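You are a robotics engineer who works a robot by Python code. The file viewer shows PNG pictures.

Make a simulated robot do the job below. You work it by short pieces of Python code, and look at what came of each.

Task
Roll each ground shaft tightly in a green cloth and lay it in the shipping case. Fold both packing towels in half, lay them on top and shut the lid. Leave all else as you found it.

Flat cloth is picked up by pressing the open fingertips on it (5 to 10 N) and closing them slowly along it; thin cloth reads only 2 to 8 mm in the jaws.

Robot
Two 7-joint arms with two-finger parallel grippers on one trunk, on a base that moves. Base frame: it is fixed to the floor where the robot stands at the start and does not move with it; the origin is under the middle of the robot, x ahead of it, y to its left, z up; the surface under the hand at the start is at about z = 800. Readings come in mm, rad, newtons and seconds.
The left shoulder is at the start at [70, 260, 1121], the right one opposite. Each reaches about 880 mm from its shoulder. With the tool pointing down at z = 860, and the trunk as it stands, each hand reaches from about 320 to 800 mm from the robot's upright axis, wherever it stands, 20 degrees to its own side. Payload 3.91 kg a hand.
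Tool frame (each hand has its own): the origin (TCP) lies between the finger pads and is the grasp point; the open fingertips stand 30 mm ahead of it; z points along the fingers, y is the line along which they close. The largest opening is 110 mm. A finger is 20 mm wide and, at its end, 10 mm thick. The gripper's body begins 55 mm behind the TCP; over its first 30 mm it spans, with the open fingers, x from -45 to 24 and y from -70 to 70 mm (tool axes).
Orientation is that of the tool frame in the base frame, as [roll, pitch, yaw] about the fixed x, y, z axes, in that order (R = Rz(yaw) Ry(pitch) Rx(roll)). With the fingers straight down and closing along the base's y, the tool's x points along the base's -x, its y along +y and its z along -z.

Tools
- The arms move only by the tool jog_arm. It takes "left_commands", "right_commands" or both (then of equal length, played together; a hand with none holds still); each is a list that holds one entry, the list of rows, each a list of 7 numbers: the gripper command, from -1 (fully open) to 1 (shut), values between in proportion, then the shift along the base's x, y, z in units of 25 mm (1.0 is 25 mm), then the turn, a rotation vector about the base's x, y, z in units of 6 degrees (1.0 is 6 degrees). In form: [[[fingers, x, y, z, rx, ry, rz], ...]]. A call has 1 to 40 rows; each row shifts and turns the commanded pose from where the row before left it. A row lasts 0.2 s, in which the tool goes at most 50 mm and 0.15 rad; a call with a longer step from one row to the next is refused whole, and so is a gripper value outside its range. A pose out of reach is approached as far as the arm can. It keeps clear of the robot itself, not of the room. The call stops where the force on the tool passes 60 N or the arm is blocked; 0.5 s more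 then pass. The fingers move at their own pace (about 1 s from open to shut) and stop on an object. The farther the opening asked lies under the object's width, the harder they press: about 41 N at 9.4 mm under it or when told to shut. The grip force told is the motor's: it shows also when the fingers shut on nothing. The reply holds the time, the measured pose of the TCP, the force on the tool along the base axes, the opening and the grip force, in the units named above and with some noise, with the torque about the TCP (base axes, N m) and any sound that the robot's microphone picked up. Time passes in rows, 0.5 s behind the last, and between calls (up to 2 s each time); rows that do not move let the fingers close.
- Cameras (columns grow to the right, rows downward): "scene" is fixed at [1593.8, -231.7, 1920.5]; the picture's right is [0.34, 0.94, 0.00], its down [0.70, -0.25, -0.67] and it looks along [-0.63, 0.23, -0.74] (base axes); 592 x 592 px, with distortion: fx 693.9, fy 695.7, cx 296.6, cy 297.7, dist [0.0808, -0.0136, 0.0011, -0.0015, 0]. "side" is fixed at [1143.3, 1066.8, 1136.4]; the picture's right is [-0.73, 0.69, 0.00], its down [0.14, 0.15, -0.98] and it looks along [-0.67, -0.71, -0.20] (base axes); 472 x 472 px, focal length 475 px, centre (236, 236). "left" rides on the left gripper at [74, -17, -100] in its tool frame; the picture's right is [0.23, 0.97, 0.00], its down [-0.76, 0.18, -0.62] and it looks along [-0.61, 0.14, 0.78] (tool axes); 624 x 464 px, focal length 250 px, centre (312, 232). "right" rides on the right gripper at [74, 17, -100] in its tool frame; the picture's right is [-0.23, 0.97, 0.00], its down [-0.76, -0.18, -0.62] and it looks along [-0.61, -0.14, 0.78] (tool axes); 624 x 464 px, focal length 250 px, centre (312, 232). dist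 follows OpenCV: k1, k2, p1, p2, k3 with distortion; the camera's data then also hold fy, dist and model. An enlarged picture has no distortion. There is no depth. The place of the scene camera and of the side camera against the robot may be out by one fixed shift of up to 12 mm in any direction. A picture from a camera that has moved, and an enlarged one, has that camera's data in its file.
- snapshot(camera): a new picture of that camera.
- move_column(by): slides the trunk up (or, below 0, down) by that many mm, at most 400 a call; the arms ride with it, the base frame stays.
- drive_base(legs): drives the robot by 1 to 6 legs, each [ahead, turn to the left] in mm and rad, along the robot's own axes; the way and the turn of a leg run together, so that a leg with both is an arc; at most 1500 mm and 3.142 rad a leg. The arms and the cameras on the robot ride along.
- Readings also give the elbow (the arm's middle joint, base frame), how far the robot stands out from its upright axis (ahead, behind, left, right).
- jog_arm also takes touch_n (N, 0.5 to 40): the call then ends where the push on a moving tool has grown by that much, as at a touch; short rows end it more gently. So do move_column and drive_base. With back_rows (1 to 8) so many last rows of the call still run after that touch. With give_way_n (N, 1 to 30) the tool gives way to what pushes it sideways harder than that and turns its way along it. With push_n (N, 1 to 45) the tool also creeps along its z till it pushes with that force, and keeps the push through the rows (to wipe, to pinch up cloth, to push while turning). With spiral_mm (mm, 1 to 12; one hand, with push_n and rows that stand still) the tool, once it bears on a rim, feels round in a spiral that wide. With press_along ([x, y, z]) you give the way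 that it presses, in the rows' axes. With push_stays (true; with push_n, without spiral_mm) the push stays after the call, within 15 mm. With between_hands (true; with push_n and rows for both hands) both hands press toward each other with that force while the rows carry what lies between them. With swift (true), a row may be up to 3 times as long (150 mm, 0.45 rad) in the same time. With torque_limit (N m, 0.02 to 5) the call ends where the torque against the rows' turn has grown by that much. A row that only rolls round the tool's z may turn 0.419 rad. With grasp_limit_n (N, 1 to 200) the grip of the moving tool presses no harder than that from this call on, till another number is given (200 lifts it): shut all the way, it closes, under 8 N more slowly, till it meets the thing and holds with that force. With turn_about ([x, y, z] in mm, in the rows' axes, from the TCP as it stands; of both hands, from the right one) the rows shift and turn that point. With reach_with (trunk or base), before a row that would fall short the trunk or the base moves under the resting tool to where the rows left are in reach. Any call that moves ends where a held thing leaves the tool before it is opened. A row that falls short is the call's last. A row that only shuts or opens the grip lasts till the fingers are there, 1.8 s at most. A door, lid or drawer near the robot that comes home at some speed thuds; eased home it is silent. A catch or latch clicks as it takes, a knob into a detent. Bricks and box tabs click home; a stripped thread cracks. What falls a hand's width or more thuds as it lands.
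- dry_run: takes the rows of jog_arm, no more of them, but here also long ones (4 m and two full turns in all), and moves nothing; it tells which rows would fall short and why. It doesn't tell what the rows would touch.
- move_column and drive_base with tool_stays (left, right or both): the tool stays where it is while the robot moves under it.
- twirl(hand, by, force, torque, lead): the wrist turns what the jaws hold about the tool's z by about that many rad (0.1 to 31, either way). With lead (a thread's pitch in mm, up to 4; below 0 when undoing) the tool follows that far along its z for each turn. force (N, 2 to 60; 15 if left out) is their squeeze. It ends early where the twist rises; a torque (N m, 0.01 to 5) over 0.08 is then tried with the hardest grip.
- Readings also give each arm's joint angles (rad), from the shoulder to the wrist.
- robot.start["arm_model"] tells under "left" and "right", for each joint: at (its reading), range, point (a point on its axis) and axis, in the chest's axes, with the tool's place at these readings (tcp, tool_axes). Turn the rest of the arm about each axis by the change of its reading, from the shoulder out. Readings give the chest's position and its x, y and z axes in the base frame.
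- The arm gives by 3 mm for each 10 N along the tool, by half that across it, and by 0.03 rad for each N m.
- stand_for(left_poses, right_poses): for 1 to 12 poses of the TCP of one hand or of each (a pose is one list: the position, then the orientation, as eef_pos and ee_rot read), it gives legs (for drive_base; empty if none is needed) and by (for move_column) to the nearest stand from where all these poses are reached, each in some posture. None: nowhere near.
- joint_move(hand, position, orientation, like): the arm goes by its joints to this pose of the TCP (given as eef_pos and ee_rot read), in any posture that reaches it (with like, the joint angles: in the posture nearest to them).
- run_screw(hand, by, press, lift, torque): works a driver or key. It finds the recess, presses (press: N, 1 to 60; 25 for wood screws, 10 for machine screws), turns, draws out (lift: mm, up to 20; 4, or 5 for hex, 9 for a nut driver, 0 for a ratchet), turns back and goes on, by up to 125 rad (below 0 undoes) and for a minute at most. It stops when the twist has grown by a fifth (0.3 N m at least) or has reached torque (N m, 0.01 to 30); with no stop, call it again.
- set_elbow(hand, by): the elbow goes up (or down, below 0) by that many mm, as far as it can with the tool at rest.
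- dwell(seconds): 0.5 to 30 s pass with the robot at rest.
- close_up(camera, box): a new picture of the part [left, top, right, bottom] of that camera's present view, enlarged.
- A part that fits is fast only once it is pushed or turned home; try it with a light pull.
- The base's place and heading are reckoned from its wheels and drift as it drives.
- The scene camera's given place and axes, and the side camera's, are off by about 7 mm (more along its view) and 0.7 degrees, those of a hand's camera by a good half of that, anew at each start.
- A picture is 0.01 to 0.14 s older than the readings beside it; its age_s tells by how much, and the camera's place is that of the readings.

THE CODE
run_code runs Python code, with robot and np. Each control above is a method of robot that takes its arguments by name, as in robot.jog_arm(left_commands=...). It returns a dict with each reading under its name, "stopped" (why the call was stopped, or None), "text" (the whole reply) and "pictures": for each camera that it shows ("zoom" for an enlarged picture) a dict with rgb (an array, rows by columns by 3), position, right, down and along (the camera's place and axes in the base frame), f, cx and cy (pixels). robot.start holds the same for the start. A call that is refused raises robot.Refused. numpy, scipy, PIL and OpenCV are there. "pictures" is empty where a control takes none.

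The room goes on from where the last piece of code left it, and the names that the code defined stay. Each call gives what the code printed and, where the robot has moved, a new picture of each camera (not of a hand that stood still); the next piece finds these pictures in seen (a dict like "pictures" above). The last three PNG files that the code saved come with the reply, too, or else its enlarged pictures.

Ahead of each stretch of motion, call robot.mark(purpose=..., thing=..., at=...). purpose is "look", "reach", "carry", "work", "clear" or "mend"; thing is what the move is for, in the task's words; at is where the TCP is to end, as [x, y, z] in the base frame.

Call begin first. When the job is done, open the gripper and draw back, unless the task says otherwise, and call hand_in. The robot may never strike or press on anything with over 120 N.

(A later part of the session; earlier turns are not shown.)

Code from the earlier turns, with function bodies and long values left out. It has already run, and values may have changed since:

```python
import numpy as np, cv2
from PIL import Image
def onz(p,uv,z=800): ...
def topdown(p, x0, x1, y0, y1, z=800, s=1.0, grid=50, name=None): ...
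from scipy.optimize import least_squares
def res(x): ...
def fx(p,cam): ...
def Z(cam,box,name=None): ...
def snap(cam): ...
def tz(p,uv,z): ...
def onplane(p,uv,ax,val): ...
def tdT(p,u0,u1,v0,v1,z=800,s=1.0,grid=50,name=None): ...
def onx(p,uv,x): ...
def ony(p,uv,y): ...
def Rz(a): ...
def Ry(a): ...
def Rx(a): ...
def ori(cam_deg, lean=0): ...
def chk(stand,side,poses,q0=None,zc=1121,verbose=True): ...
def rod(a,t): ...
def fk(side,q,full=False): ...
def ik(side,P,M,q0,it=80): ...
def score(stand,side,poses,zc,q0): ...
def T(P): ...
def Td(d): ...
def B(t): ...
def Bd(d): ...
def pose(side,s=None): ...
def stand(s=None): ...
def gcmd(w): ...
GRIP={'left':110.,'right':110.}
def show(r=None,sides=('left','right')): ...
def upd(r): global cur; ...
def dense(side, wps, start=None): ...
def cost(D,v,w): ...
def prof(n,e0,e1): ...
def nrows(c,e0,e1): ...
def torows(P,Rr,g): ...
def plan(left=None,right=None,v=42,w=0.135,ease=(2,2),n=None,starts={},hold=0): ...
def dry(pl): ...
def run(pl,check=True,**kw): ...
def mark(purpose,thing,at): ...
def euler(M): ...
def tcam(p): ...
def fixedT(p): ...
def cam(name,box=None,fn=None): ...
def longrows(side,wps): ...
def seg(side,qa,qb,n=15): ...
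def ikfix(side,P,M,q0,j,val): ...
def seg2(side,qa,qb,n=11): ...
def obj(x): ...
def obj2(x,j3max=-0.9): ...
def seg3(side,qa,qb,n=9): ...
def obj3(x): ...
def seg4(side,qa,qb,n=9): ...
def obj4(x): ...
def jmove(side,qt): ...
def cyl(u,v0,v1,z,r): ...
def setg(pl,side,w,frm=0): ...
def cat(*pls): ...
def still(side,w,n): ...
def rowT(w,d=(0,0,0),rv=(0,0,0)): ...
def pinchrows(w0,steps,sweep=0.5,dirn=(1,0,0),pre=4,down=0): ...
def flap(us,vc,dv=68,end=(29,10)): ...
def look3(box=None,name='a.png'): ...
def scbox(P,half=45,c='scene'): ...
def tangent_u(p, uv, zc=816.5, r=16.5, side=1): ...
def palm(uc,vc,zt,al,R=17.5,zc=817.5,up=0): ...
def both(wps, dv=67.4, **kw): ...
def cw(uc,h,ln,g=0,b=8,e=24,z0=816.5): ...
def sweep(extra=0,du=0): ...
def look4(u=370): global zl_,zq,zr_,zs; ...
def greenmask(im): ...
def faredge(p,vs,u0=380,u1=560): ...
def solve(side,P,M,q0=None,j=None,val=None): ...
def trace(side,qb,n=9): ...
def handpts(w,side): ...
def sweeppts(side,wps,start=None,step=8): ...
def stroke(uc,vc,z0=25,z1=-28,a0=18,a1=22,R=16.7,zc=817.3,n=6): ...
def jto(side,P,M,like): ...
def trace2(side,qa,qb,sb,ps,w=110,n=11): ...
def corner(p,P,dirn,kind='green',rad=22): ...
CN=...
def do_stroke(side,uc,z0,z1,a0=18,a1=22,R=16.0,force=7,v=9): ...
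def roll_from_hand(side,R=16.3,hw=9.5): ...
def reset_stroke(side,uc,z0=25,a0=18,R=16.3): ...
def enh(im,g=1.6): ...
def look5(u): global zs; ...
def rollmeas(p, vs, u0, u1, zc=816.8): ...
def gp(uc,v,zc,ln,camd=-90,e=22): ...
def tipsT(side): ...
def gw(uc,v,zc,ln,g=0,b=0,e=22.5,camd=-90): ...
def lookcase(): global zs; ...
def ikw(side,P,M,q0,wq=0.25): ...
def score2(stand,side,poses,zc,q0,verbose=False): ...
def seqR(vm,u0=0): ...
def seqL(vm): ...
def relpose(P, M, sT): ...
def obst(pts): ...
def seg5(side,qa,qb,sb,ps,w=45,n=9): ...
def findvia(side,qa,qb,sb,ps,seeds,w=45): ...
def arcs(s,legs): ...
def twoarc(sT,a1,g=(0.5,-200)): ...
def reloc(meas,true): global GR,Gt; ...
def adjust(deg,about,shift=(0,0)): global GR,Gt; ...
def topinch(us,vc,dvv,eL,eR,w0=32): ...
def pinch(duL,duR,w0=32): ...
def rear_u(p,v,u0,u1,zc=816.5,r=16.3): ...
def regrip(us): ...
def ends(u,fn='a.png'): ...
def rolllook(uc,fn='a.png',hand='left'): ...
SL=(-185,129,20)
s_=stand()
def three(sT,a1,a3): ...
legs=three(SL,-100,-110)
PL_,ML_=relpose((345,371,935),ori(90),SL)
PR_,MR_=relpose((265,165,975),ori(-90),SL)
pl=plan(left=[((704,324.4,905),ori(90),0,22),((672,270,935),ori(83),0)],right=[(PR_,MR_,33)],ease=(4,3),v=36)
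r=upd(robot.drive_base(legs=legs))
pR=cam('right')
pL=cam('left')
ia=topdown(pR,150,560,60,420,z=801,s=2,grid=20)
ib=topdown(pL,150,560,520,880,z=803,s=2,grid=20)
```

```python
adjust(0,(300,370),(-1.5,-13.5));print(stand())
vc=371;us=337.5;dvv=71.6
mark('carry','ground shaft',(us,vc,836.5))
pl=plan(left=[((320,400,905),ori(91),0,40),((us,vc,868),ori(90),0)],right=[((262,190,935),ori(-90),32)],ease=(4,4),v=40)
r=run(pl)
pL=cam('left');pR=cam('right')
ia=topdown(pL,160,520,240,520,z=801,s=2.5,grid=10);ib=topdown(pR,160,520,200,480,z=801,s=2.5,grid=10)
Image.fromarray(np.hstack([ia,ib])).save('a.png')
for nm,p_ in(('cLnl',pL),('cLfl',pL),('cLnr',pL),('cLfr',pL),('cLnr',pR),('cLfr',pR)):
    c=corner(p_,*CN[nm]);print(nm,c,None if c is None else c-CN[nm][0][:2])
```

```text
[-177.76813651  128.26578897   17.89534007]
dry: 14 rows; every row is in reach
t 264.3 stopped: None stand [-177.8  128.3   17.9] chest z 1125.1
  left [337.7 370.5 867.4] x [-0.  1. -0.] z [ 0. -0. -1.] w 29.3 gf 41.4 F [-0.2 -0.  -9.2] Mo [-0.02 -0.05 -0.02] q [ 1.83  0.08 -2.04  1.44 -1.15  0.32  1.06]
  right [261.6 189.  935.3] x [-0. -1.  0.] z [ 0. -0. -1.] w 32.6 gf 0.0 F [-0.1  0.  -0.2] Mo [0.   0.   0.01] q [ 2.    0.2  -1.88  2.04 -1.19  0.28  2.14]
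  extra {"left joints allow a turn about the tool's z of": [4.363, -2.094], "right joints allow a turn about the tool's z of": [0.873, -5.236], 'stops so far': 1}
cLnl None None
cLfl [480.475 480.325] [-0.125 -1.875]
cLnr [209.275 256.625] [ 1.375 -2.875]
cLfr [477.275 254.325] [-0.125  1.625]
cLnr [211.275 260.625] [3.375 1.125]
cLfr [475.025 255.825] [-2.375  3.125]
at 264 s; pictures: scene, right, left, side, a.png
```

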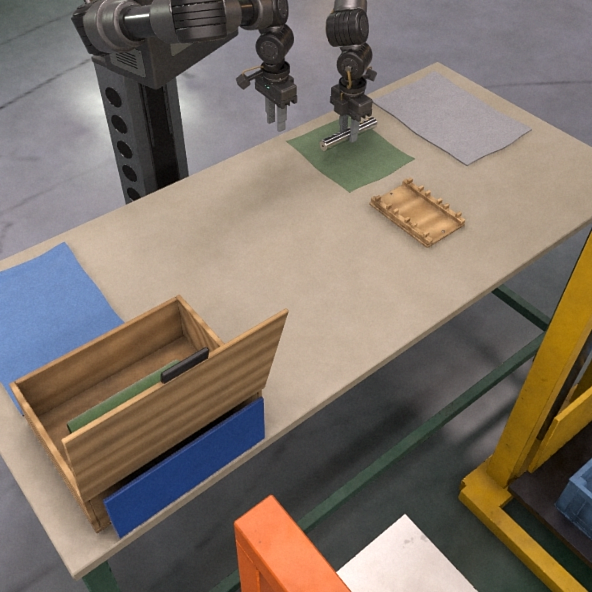

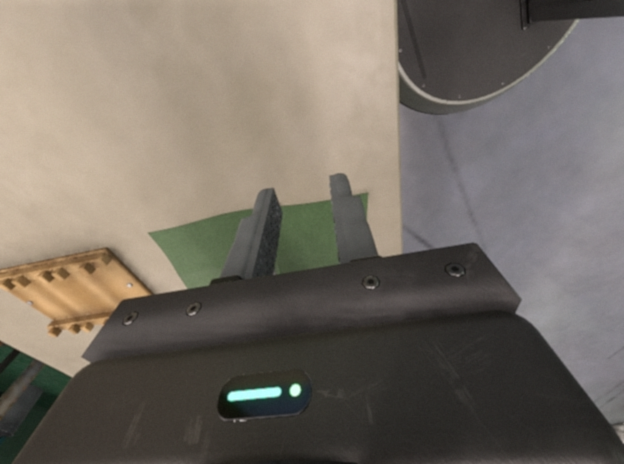

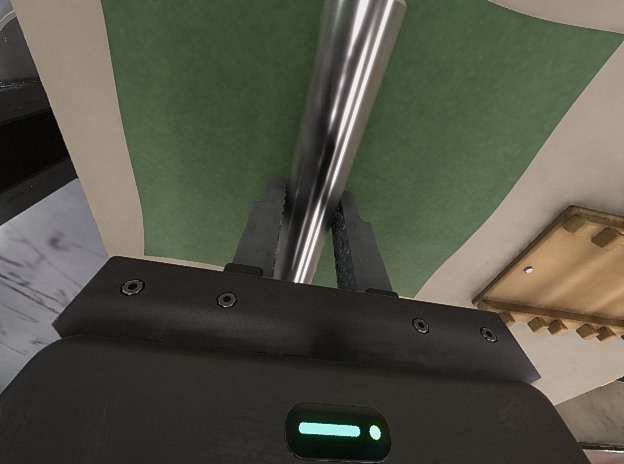

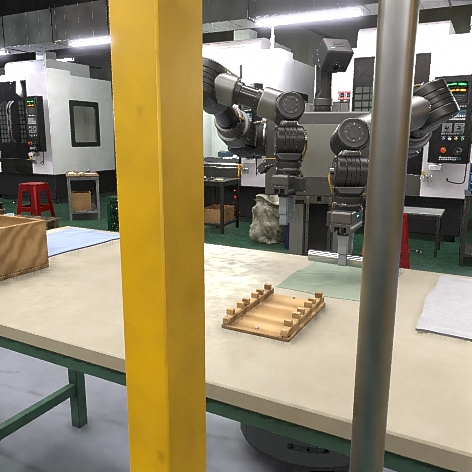

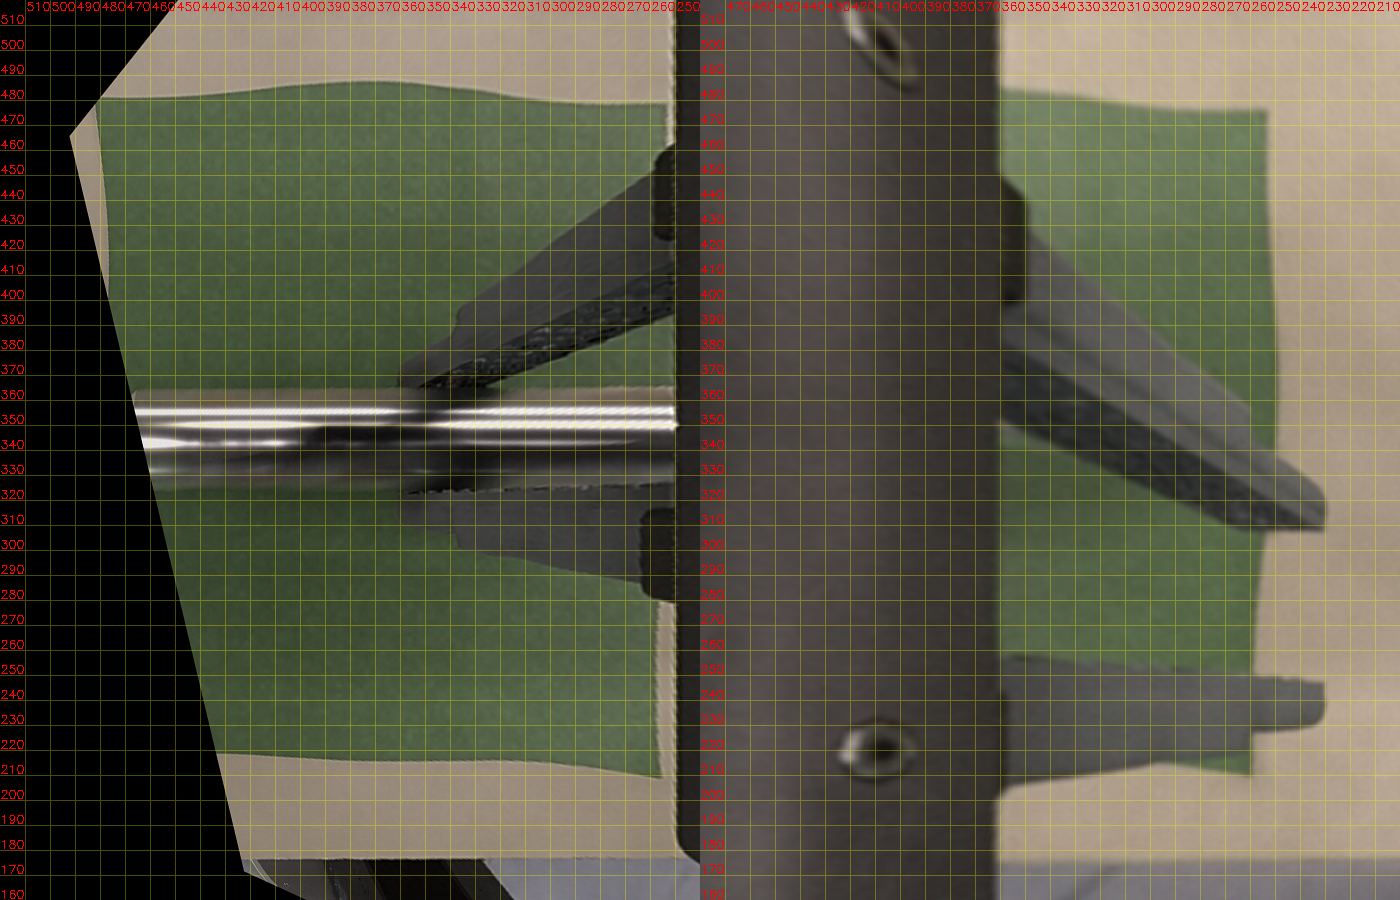

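```python
vc=368.5;us=338.5
mark('carry','ground shaft',(us,vc,836.5))
r=run(plan(left=[((us,vc,840),ori(90),0)],v=12,ease=(2,3)))
rows=[rowT(0,(0,0,-1.3))]*6+[rowT(0)]
r=run({'left_commands':[rows]},check=False,touch_n=7)
```

```text
dry: 5 rows; every row is in reach
t 265.5 stopped: None stand [-177.8  128.3   17.9] chest z 1125.1
  left [338.5 368.9 840.4] x [0.   1.   0.01] z [-0.    0.01 -1.  ] w 29.3 gf 41.2 F [ 0.2 -0.1 -9.1] Mo [-0.02  0.01 -0.02] q [ 1.78  0.06 -2.06  1.41 -1.13  0.28  1.04]
  extra {"left joints allow a turn about the tool's z of": [4.363, -2.094], 'stops so far': 1}
t 267.1 stopped: None stand [-177.8  128.3   17.9] chest z 1125.3
  left [338.3 368.2 835.4] x [0. 1. 0.] z [ 0.  0. -1.] w 29.3 gf 40.8 F [ 0.4  0.4 -2.6] Mo [-0.03  0.01 -0.02] q [ 1.78  0.06 -2.06  1.4  -1.13  0.27  1.04]
  extra {"left joints allow a turn about the tool's z of": [4.189, -2.094], 'stops so far': 1}
at 267 s; pictures: scene, left, side
```

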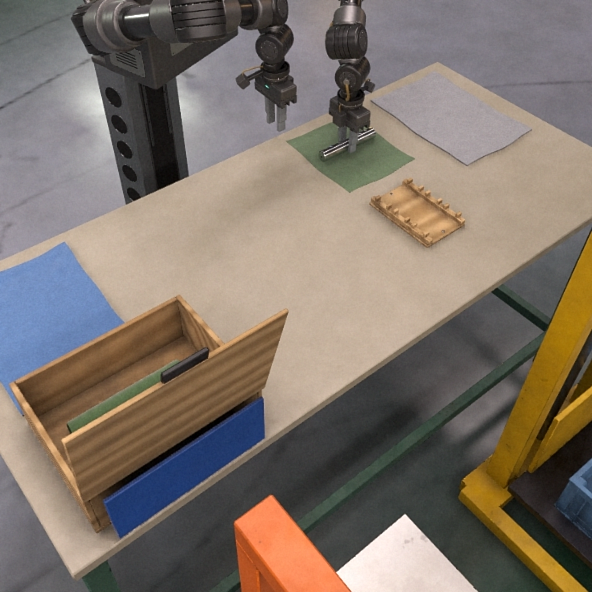

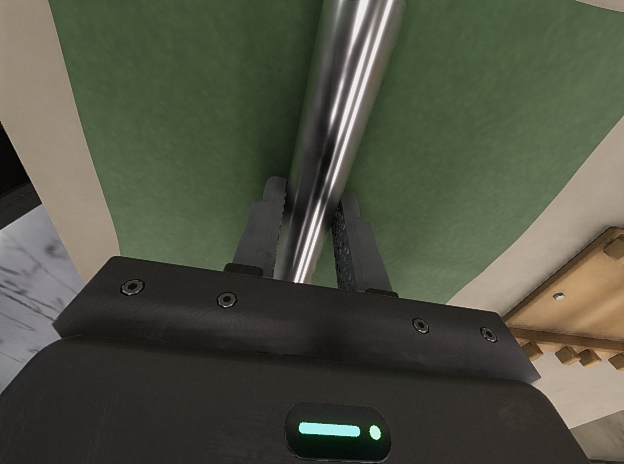

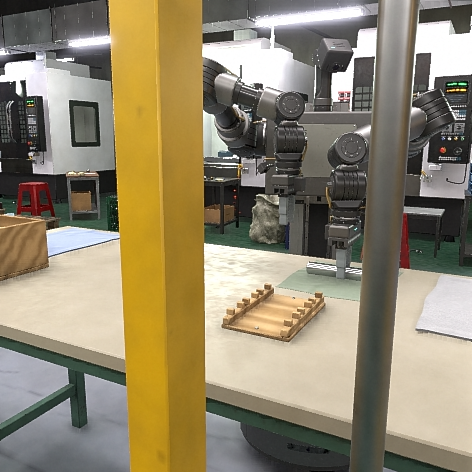

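```python
topinch(us,vc,dvv,218.5,215)
```

```text
dry: 14 rows; every row is in reach
t 271.5 stopped: None stand [-177.8  128.3   17.9] chest z 1125.2
  left [240.7 441.2 833. ] x [-0.  1.  0.] z [ 0.  0. -1.] w 32.2 gf 0.0 F [-0.1  0.1  0.5] Mo [-0.01 -0.01 -0.01] q [ 1.8   0.37 -2.05  1.87 -1.13  0.09  1.16]
  right [237.9 297.6 835.3] x [ 0. -1.  0.] z [ 0. -0. -1.] w 32.6 gf 0.0 F [-0.2  0.2 -0.1] Mo [-0.02 -0.03  0.01] q [ 1.79 -0.12 -1.97  1.68 -1.13  0.17  2.1 ]
  extra {"left joints allow a turn about the tool's z of": [4.189, -1.92], "right joints allow a turn about the tool's z of": [0.873, -4.014], 'stops so far': 1}
at 272 s; pictures: scene, right, left, side, a.png
```

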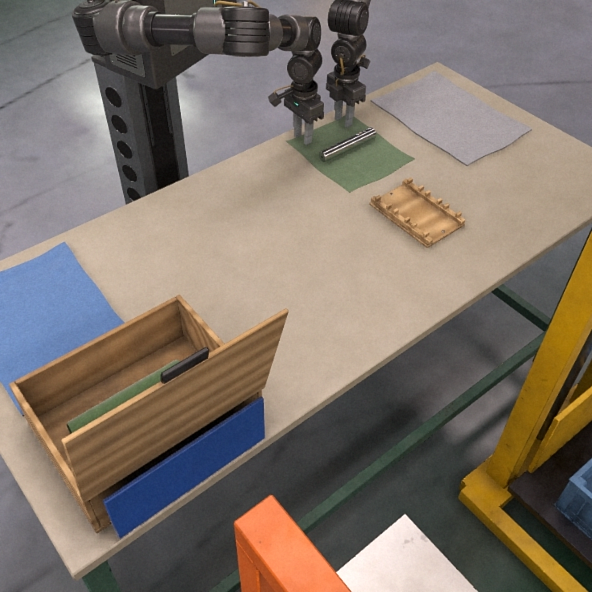

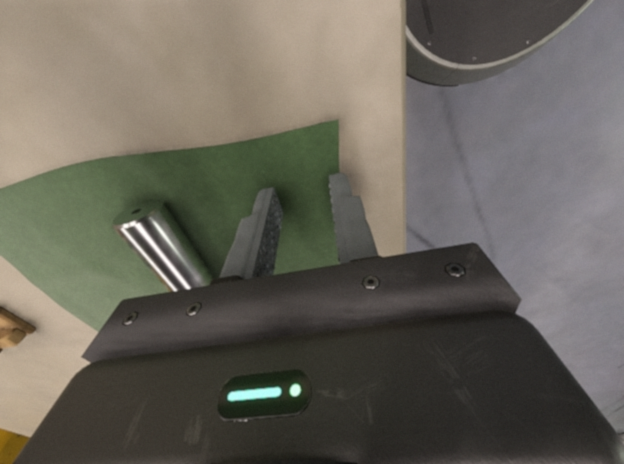

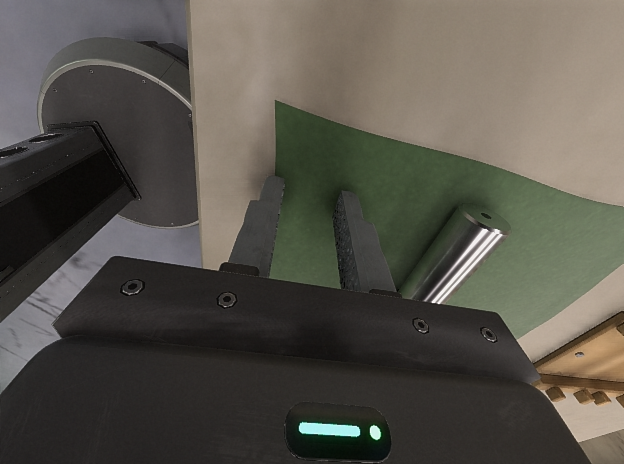

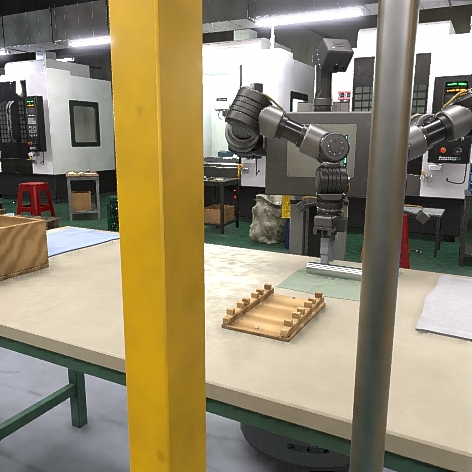

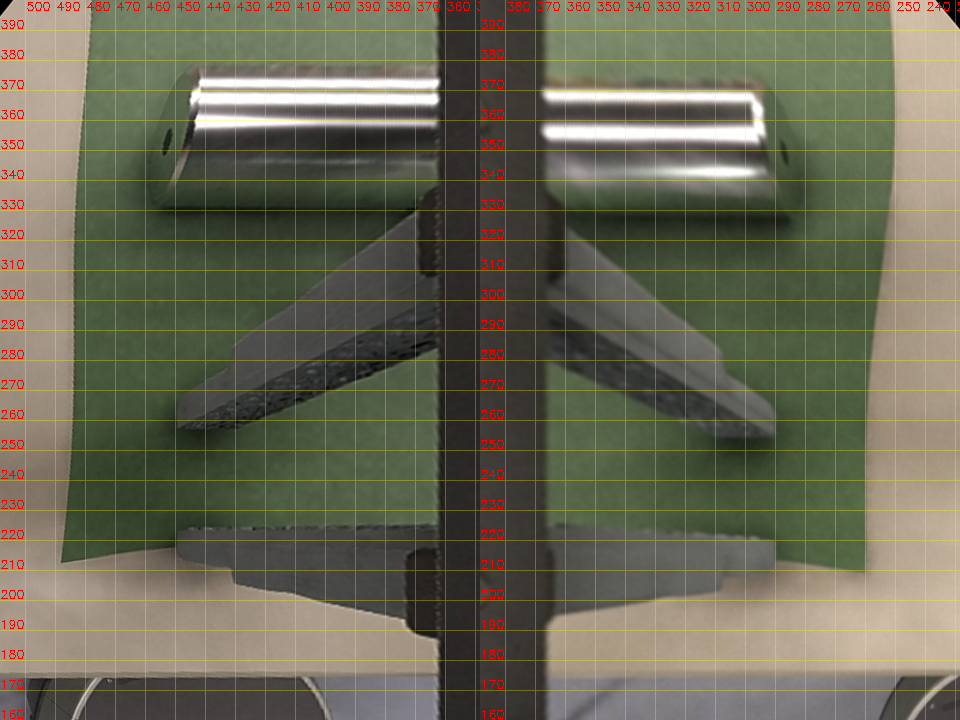

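```python
r=pinch(0.8,0)
look4(250)
```

```text
t 274.1 stopped: None stand [-177.8  128.3   17.9] chest z 1125.2
  left [255.4 440.  832.2] x [-0.  1. -0.] z [-0. -0. -1.] w 5.8 gf 25.2 F [-1.6 -0.5  6.9] Mo [ 0.01  0.05 -0.02] q [ 1.79  0.34 -2.05  1.79 -1.14  0.12  1.12]
  right [250.  298.3 831. ] x [ 0.01 -1.   -0.  ] z [ 0.  0. -1.] w 1.9 gf 13.5 F [-2.1  0.6  6.9] Mo [-0.02  0.02  0.  ] q [ 1.78 -0.11 -1.98  1.64 -1.12  0.18  2.05]
  extra {'left_mean force': [-1.29, -1.08, 6.81], 'right_mean force': [-2.01, -0.15, 7.02], "left joints allow a turn about the tool's z of": [4.189, -1.92], "right joints allow a turn about the tool's z of": [1.047, -4.014], 'stops so far': 1}
at 274 s; pictures: scene, right, left, side, a.png
```

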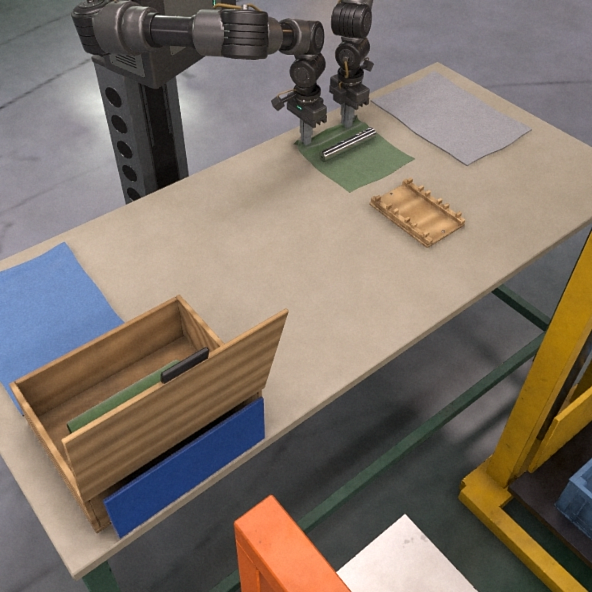

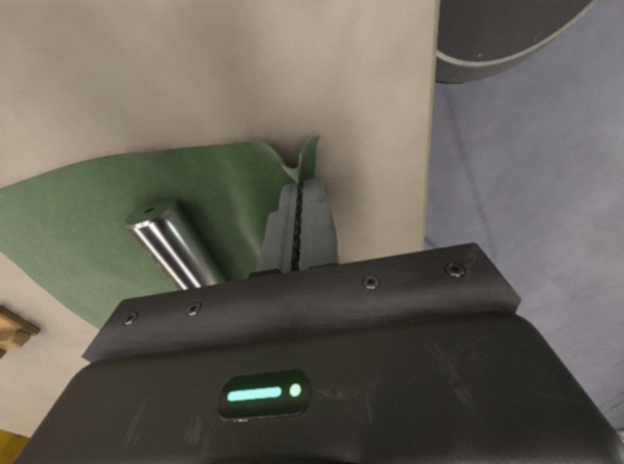

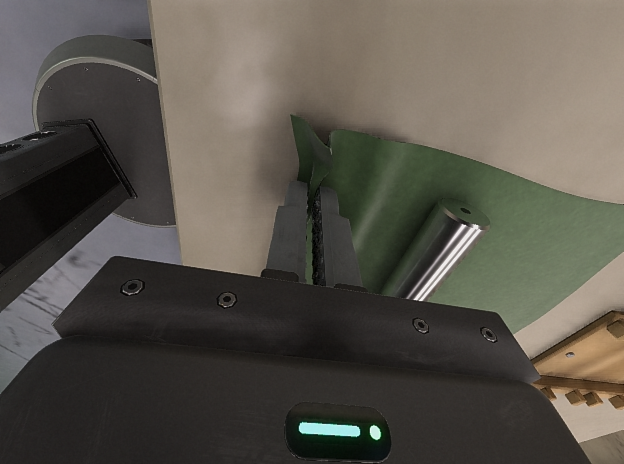

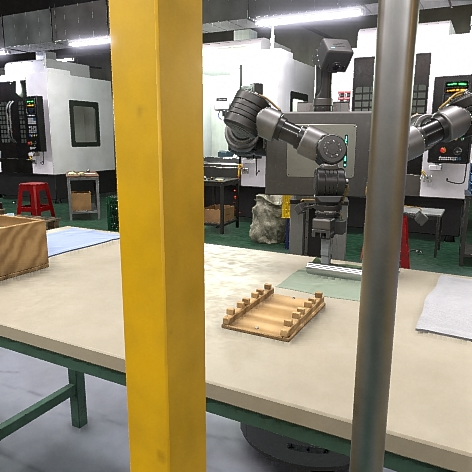

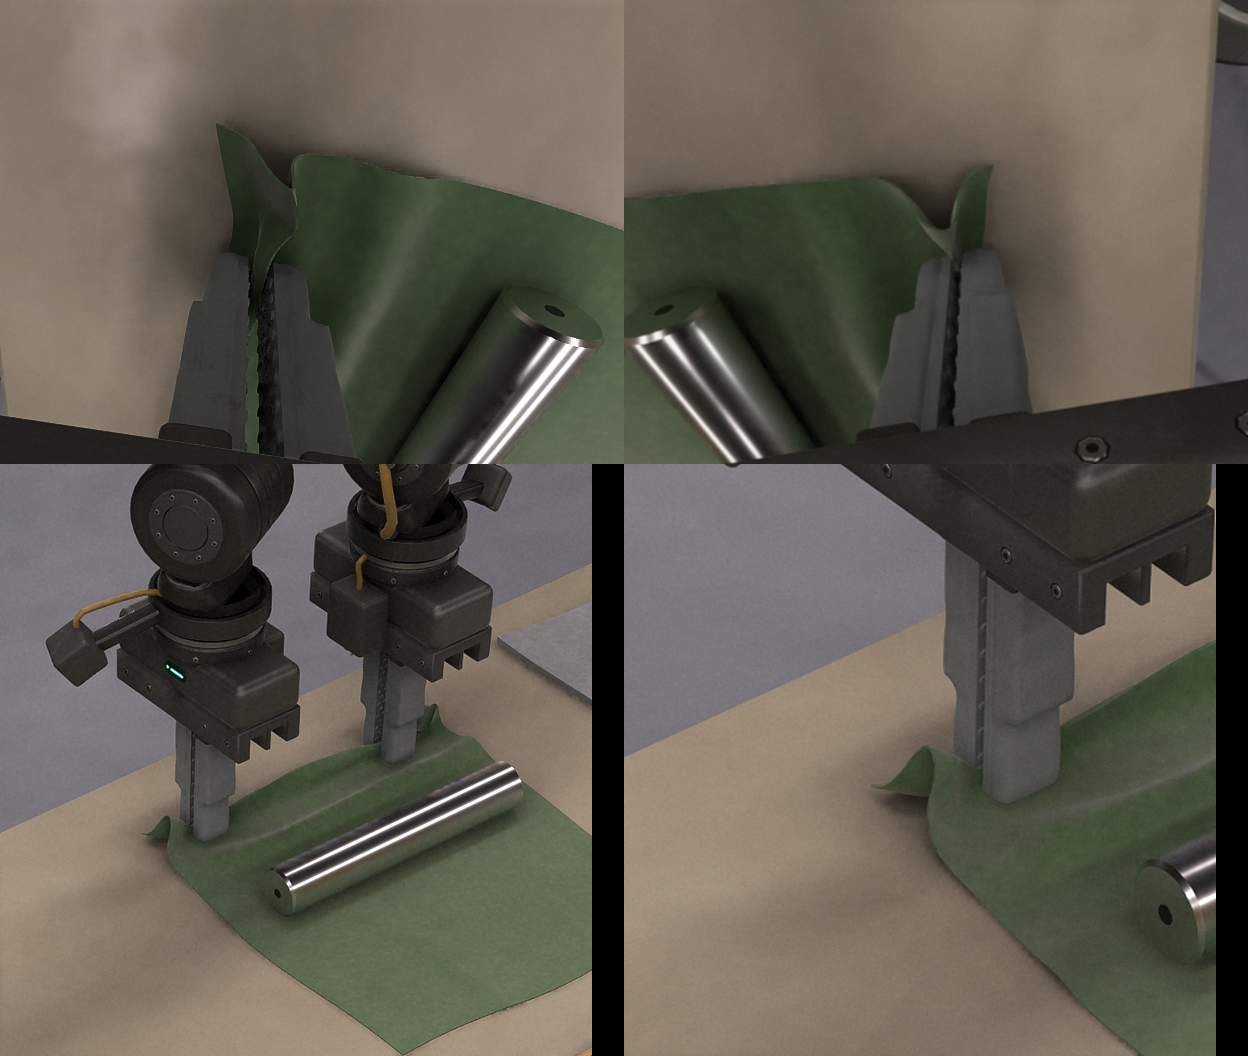

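```python
us=338;vc=369.2
mark('work','green cloth',(us+28,vc+dvv,857.5))
r=run(flap(us,vc,dvv,end=(28,11)))
look4(350)
```

```text
dry: 14 rows; every row is in reach
t 277.3 stopped: None stand [-177.8  128.3   17.9] chest z 1125.5
  left [367.1 441.5 854.2] x [-0.  1. -0.] z [ 0. -0. -1.] w 5.8 gf 25.4 F [ 0.  -1.5  0.7] Mo [-0.08 -0.01 -0.02] q [ 1.78  0.13 -2.09  1.24 -1.16  0.36  0.82]
  right [368.2 297.4 854.1] x [ 0. -1.  0.] z [-0.01 -0.   -1.  ] w 1.9 gf 13.2 F [-0.3  1.8 -0.1] Mo [ 0.05 -0.04  0.02] q [ 1.81 -0.1  -2.1   1.24 -1.11  0.41  1.69]
  extra {"left joints allow a turn about the tool's z of": [4.014, -2.269], "right joints allow a turn about the tool's z of": [1.396, -5.061], 'stops so far': 1}
at 277 s; pictures: scene, right, left, side, a.png
```

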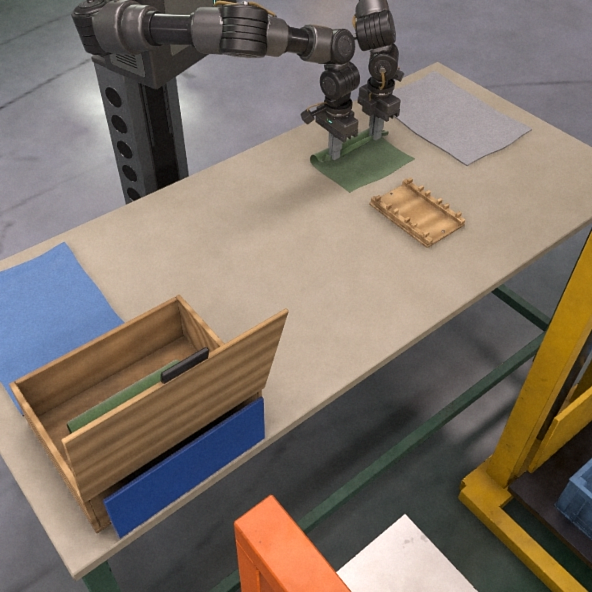

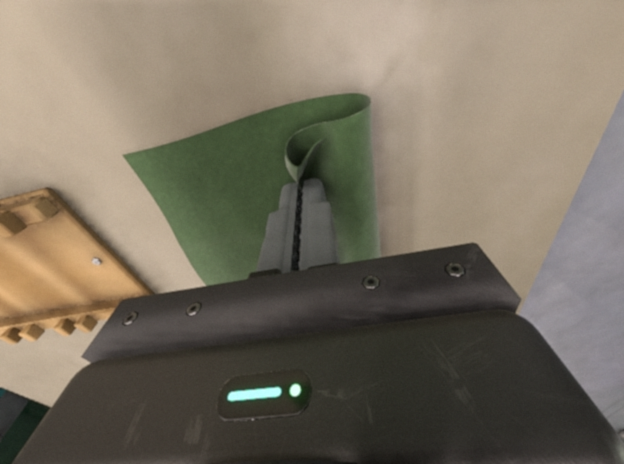

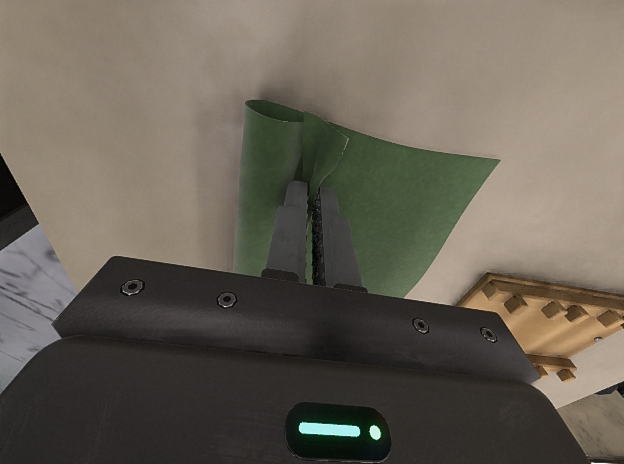

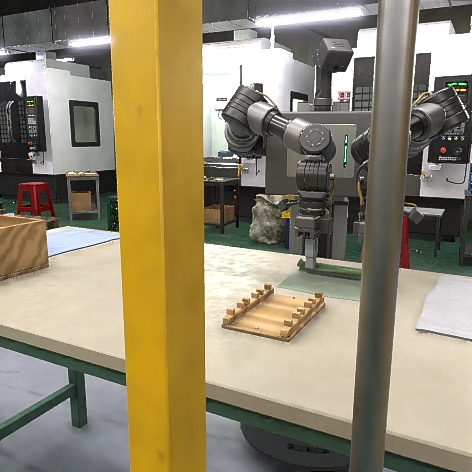

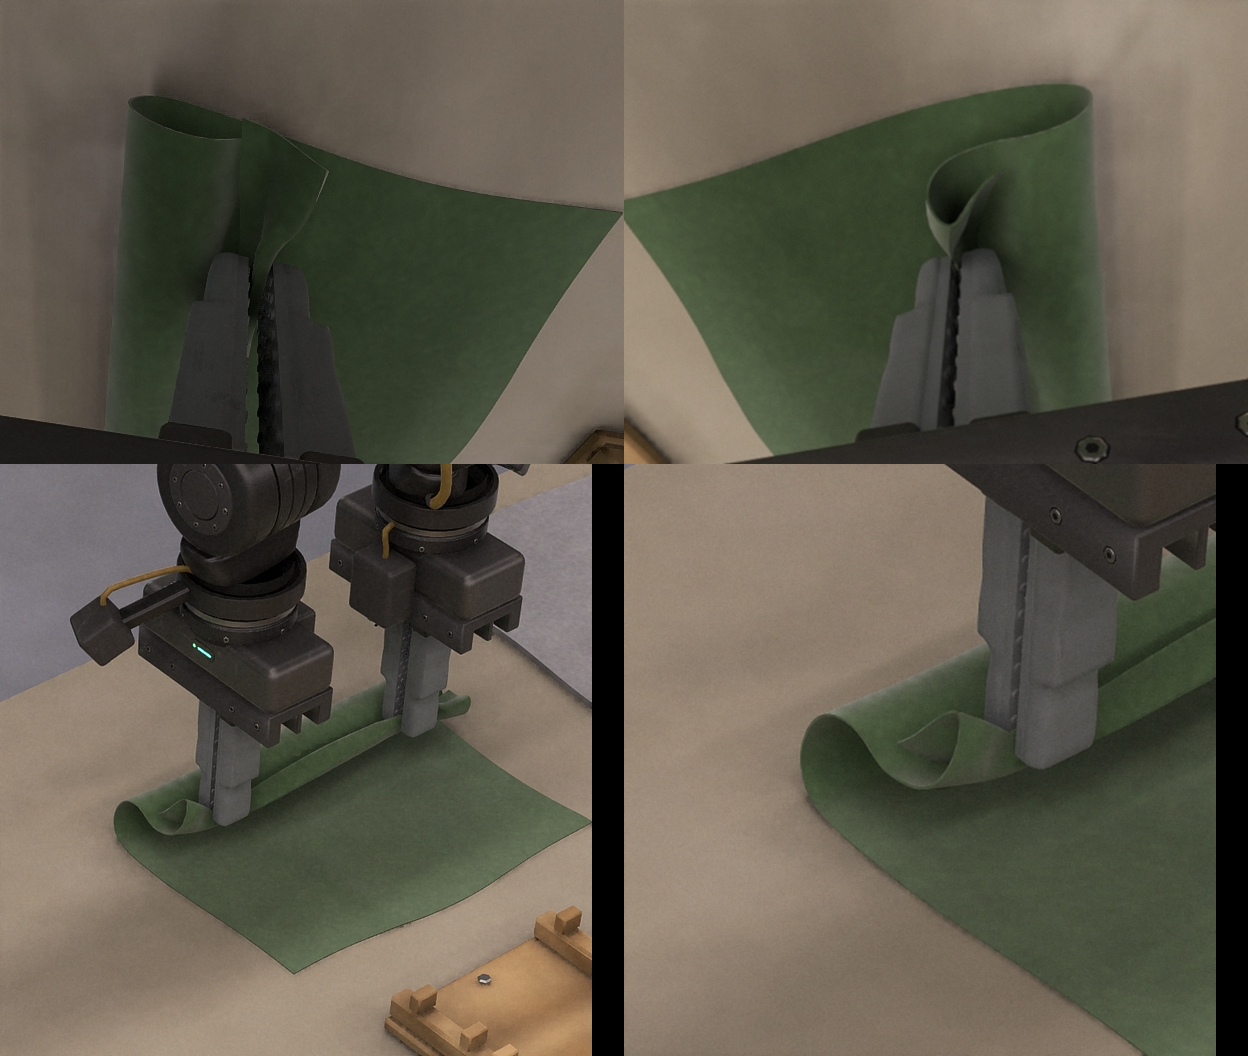

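```python
pL=cam('left');pR=cam('right')
print('rear_u',rear_u(pL,vc+60,280,380),rear_u(pR,vc-60,280,380))
rel=[rowT(12,(4,0,0)),rowT(22,(5,0,1)),rowT(22,(2,0,2))]
st_={s:(pose(s)[0]+[11,0,3],pose(s)[1]) for s in('left','right')}
GRIP['left']=GRIP['right']=22
pl=both([(us+41,874,0,30,10),(us+1,874,0,52,0)],dv=dvv,v=14,starts=st_)
for k in pl: pl[k][0]=rel+pl[k][0]
mark('reach','ground shaft',(us,vc+dvv,840.5))
r=run(pl)
look4(350)
pL=cam('left');pR=cam('right')
ia=topdown(pL,280,420,vc-20,vc+140,z=817,s=4,grid=10);ib=topdown(pR,280,420,vc-140,vc+20,z=817,s=4,grid=10)
Image.fromarray(enh(np.hstack([ia,ib]),1.3)).save('b.png')
```

```text
rear_u 343.2757943613669 342.9582165326675
dry: 9 rows; every row is in reach
t 280.6 stopped: None stand [-177.8  128.3   17.9] chest z 1125.2
  left [339.3 441.2 873.8] x [0. 1. 0.] z [ 0.  0. -1.] w 52.8 gf 0.0 F [ 0.3 -0.1  0.3] Mo [ 0.02  0.05 -0.02] q [ 1.84  0.2  -2.07  1.42 -1.17  0.33  0.9 ]
  right [339.4 297.8 874.6] x [-0.01 -1.    0.  ] z [ 0.01 -0.   -1.  ] w 52.8 gf 0.0 F [ 0.   0.1 -0.2] Mo [-0.   -0.01  0.01] q [ 1.85 -0.08 -2.02  1.38 -1.15  0.36  1.79]
  extra {"left joints allow a turn about the tool's z of": [4.189, -2.094], "right joints allow a turn about the tool's z of": [1.222, -5.061], 'stops so far': 1}
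at 281 s; pictures: scene, right, left, side, a.png, b.png
```

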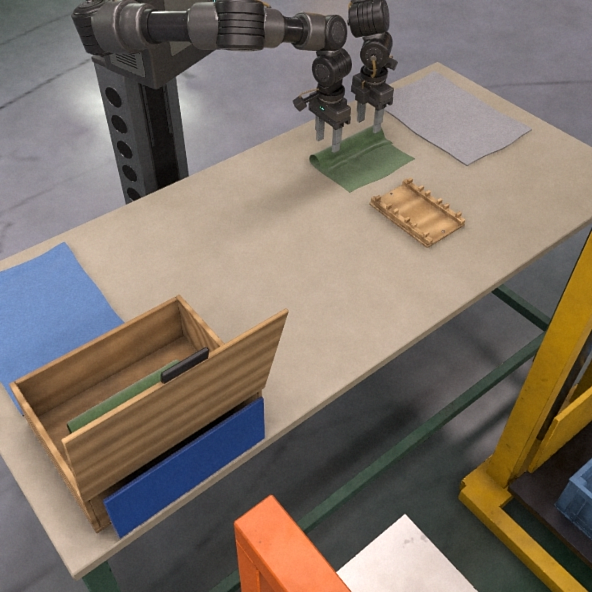

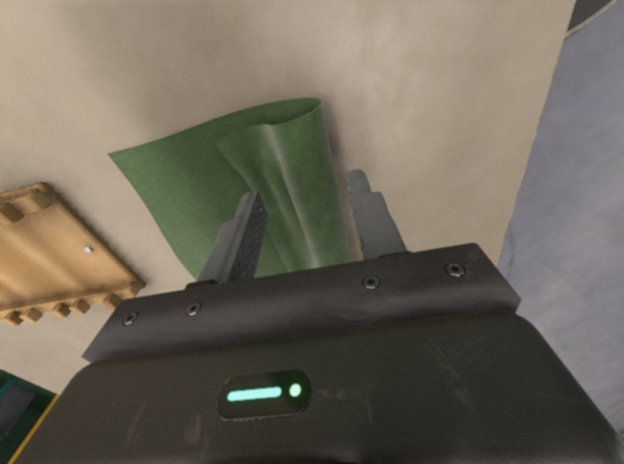

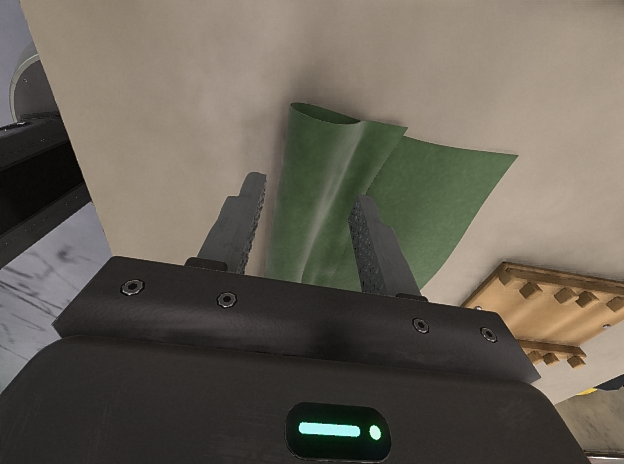

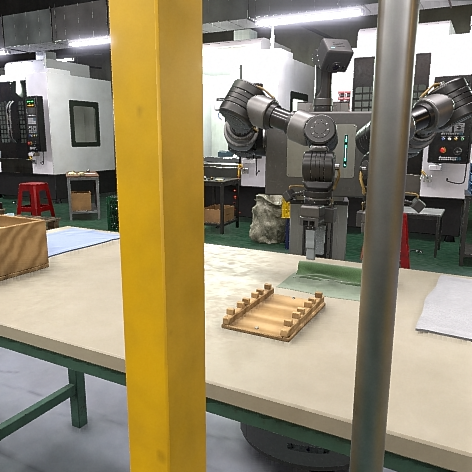

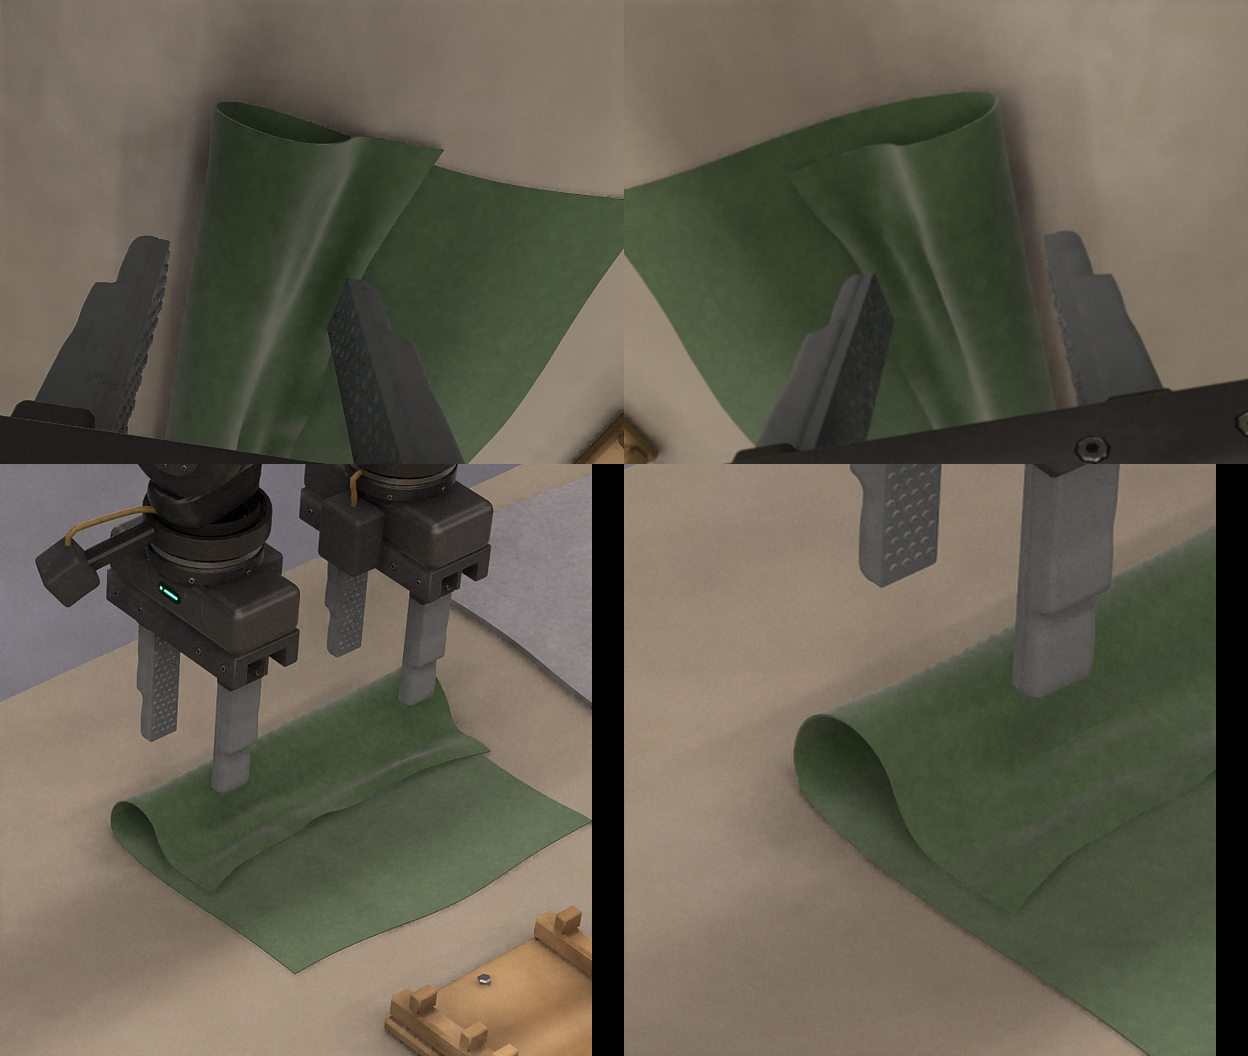

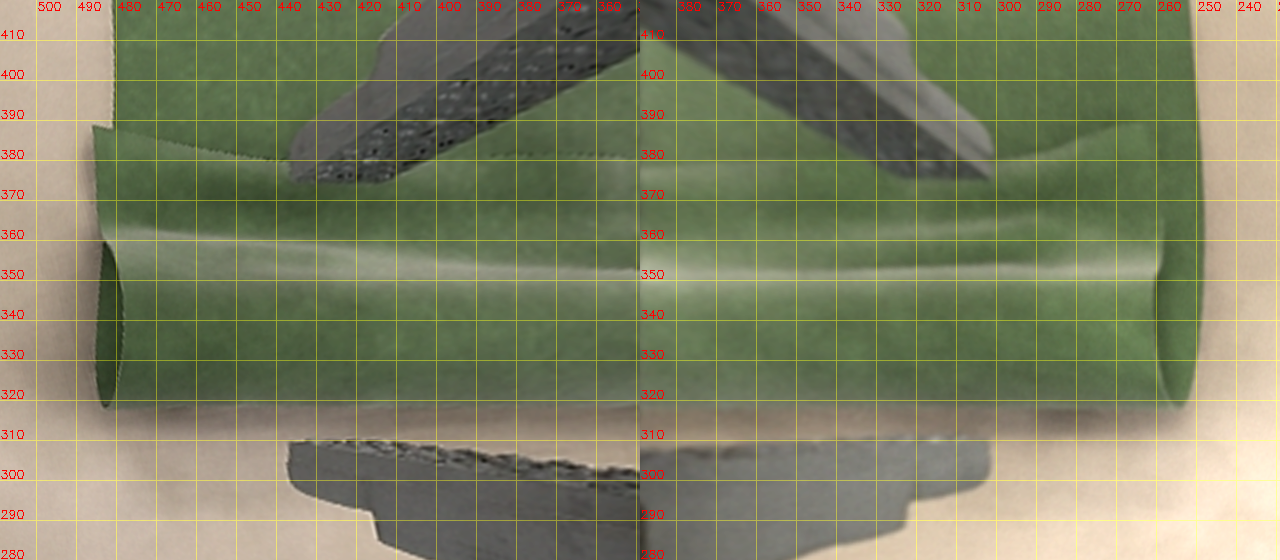

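```python
us=338.3
pl=both([(us,840.5,0,52,0)],dv=dvv,v=14)
for k in pl: pl[k][0]+=[rowT(44),rowT(36),rowT(0),rowT(0)]
r=run(pl)
look4(345)
```

```text
dry: 9 rows; every row is in reach
t 283.5 stopped: None stand [-177.8  128.3   17.9] chest z 1125.2
  left [338.5 441.  840.3] x [-0.  1.  0.] z [-0.01 -0.   -1.  ] w 31.0 gf 39.7 F [-0.3  0.1  1.1] Mo [ 0.    0.03 -0.03] q [ 1.78  0.19 -2.08  1.4  -1.14  0.29  0.9 ]
  right [338.2 296.8 840.3] x [ 0. -1. -0.] z [-0.  0. -1.] w 30.7 gf 40.4 F [-0.1 -0.4  0.3] Mo [-0.04 -0.05 -0.02] q [ 1.79 -0.09 -2.06  1.37 -1.11  0.32  1.78]
  extra {'left_mean force': [-0.37, 0.3, 0.94], 'right_mean force': [0.43, -0.28, 0.19], "left joints allow a turn about the tool's z of": [4.189, -2.094], "right joints allow a turn about the tool's z of": [1.396, -5.061], 'stops so far': 1}
at 284 s; pictures: scene, right, left, side, a.png
```

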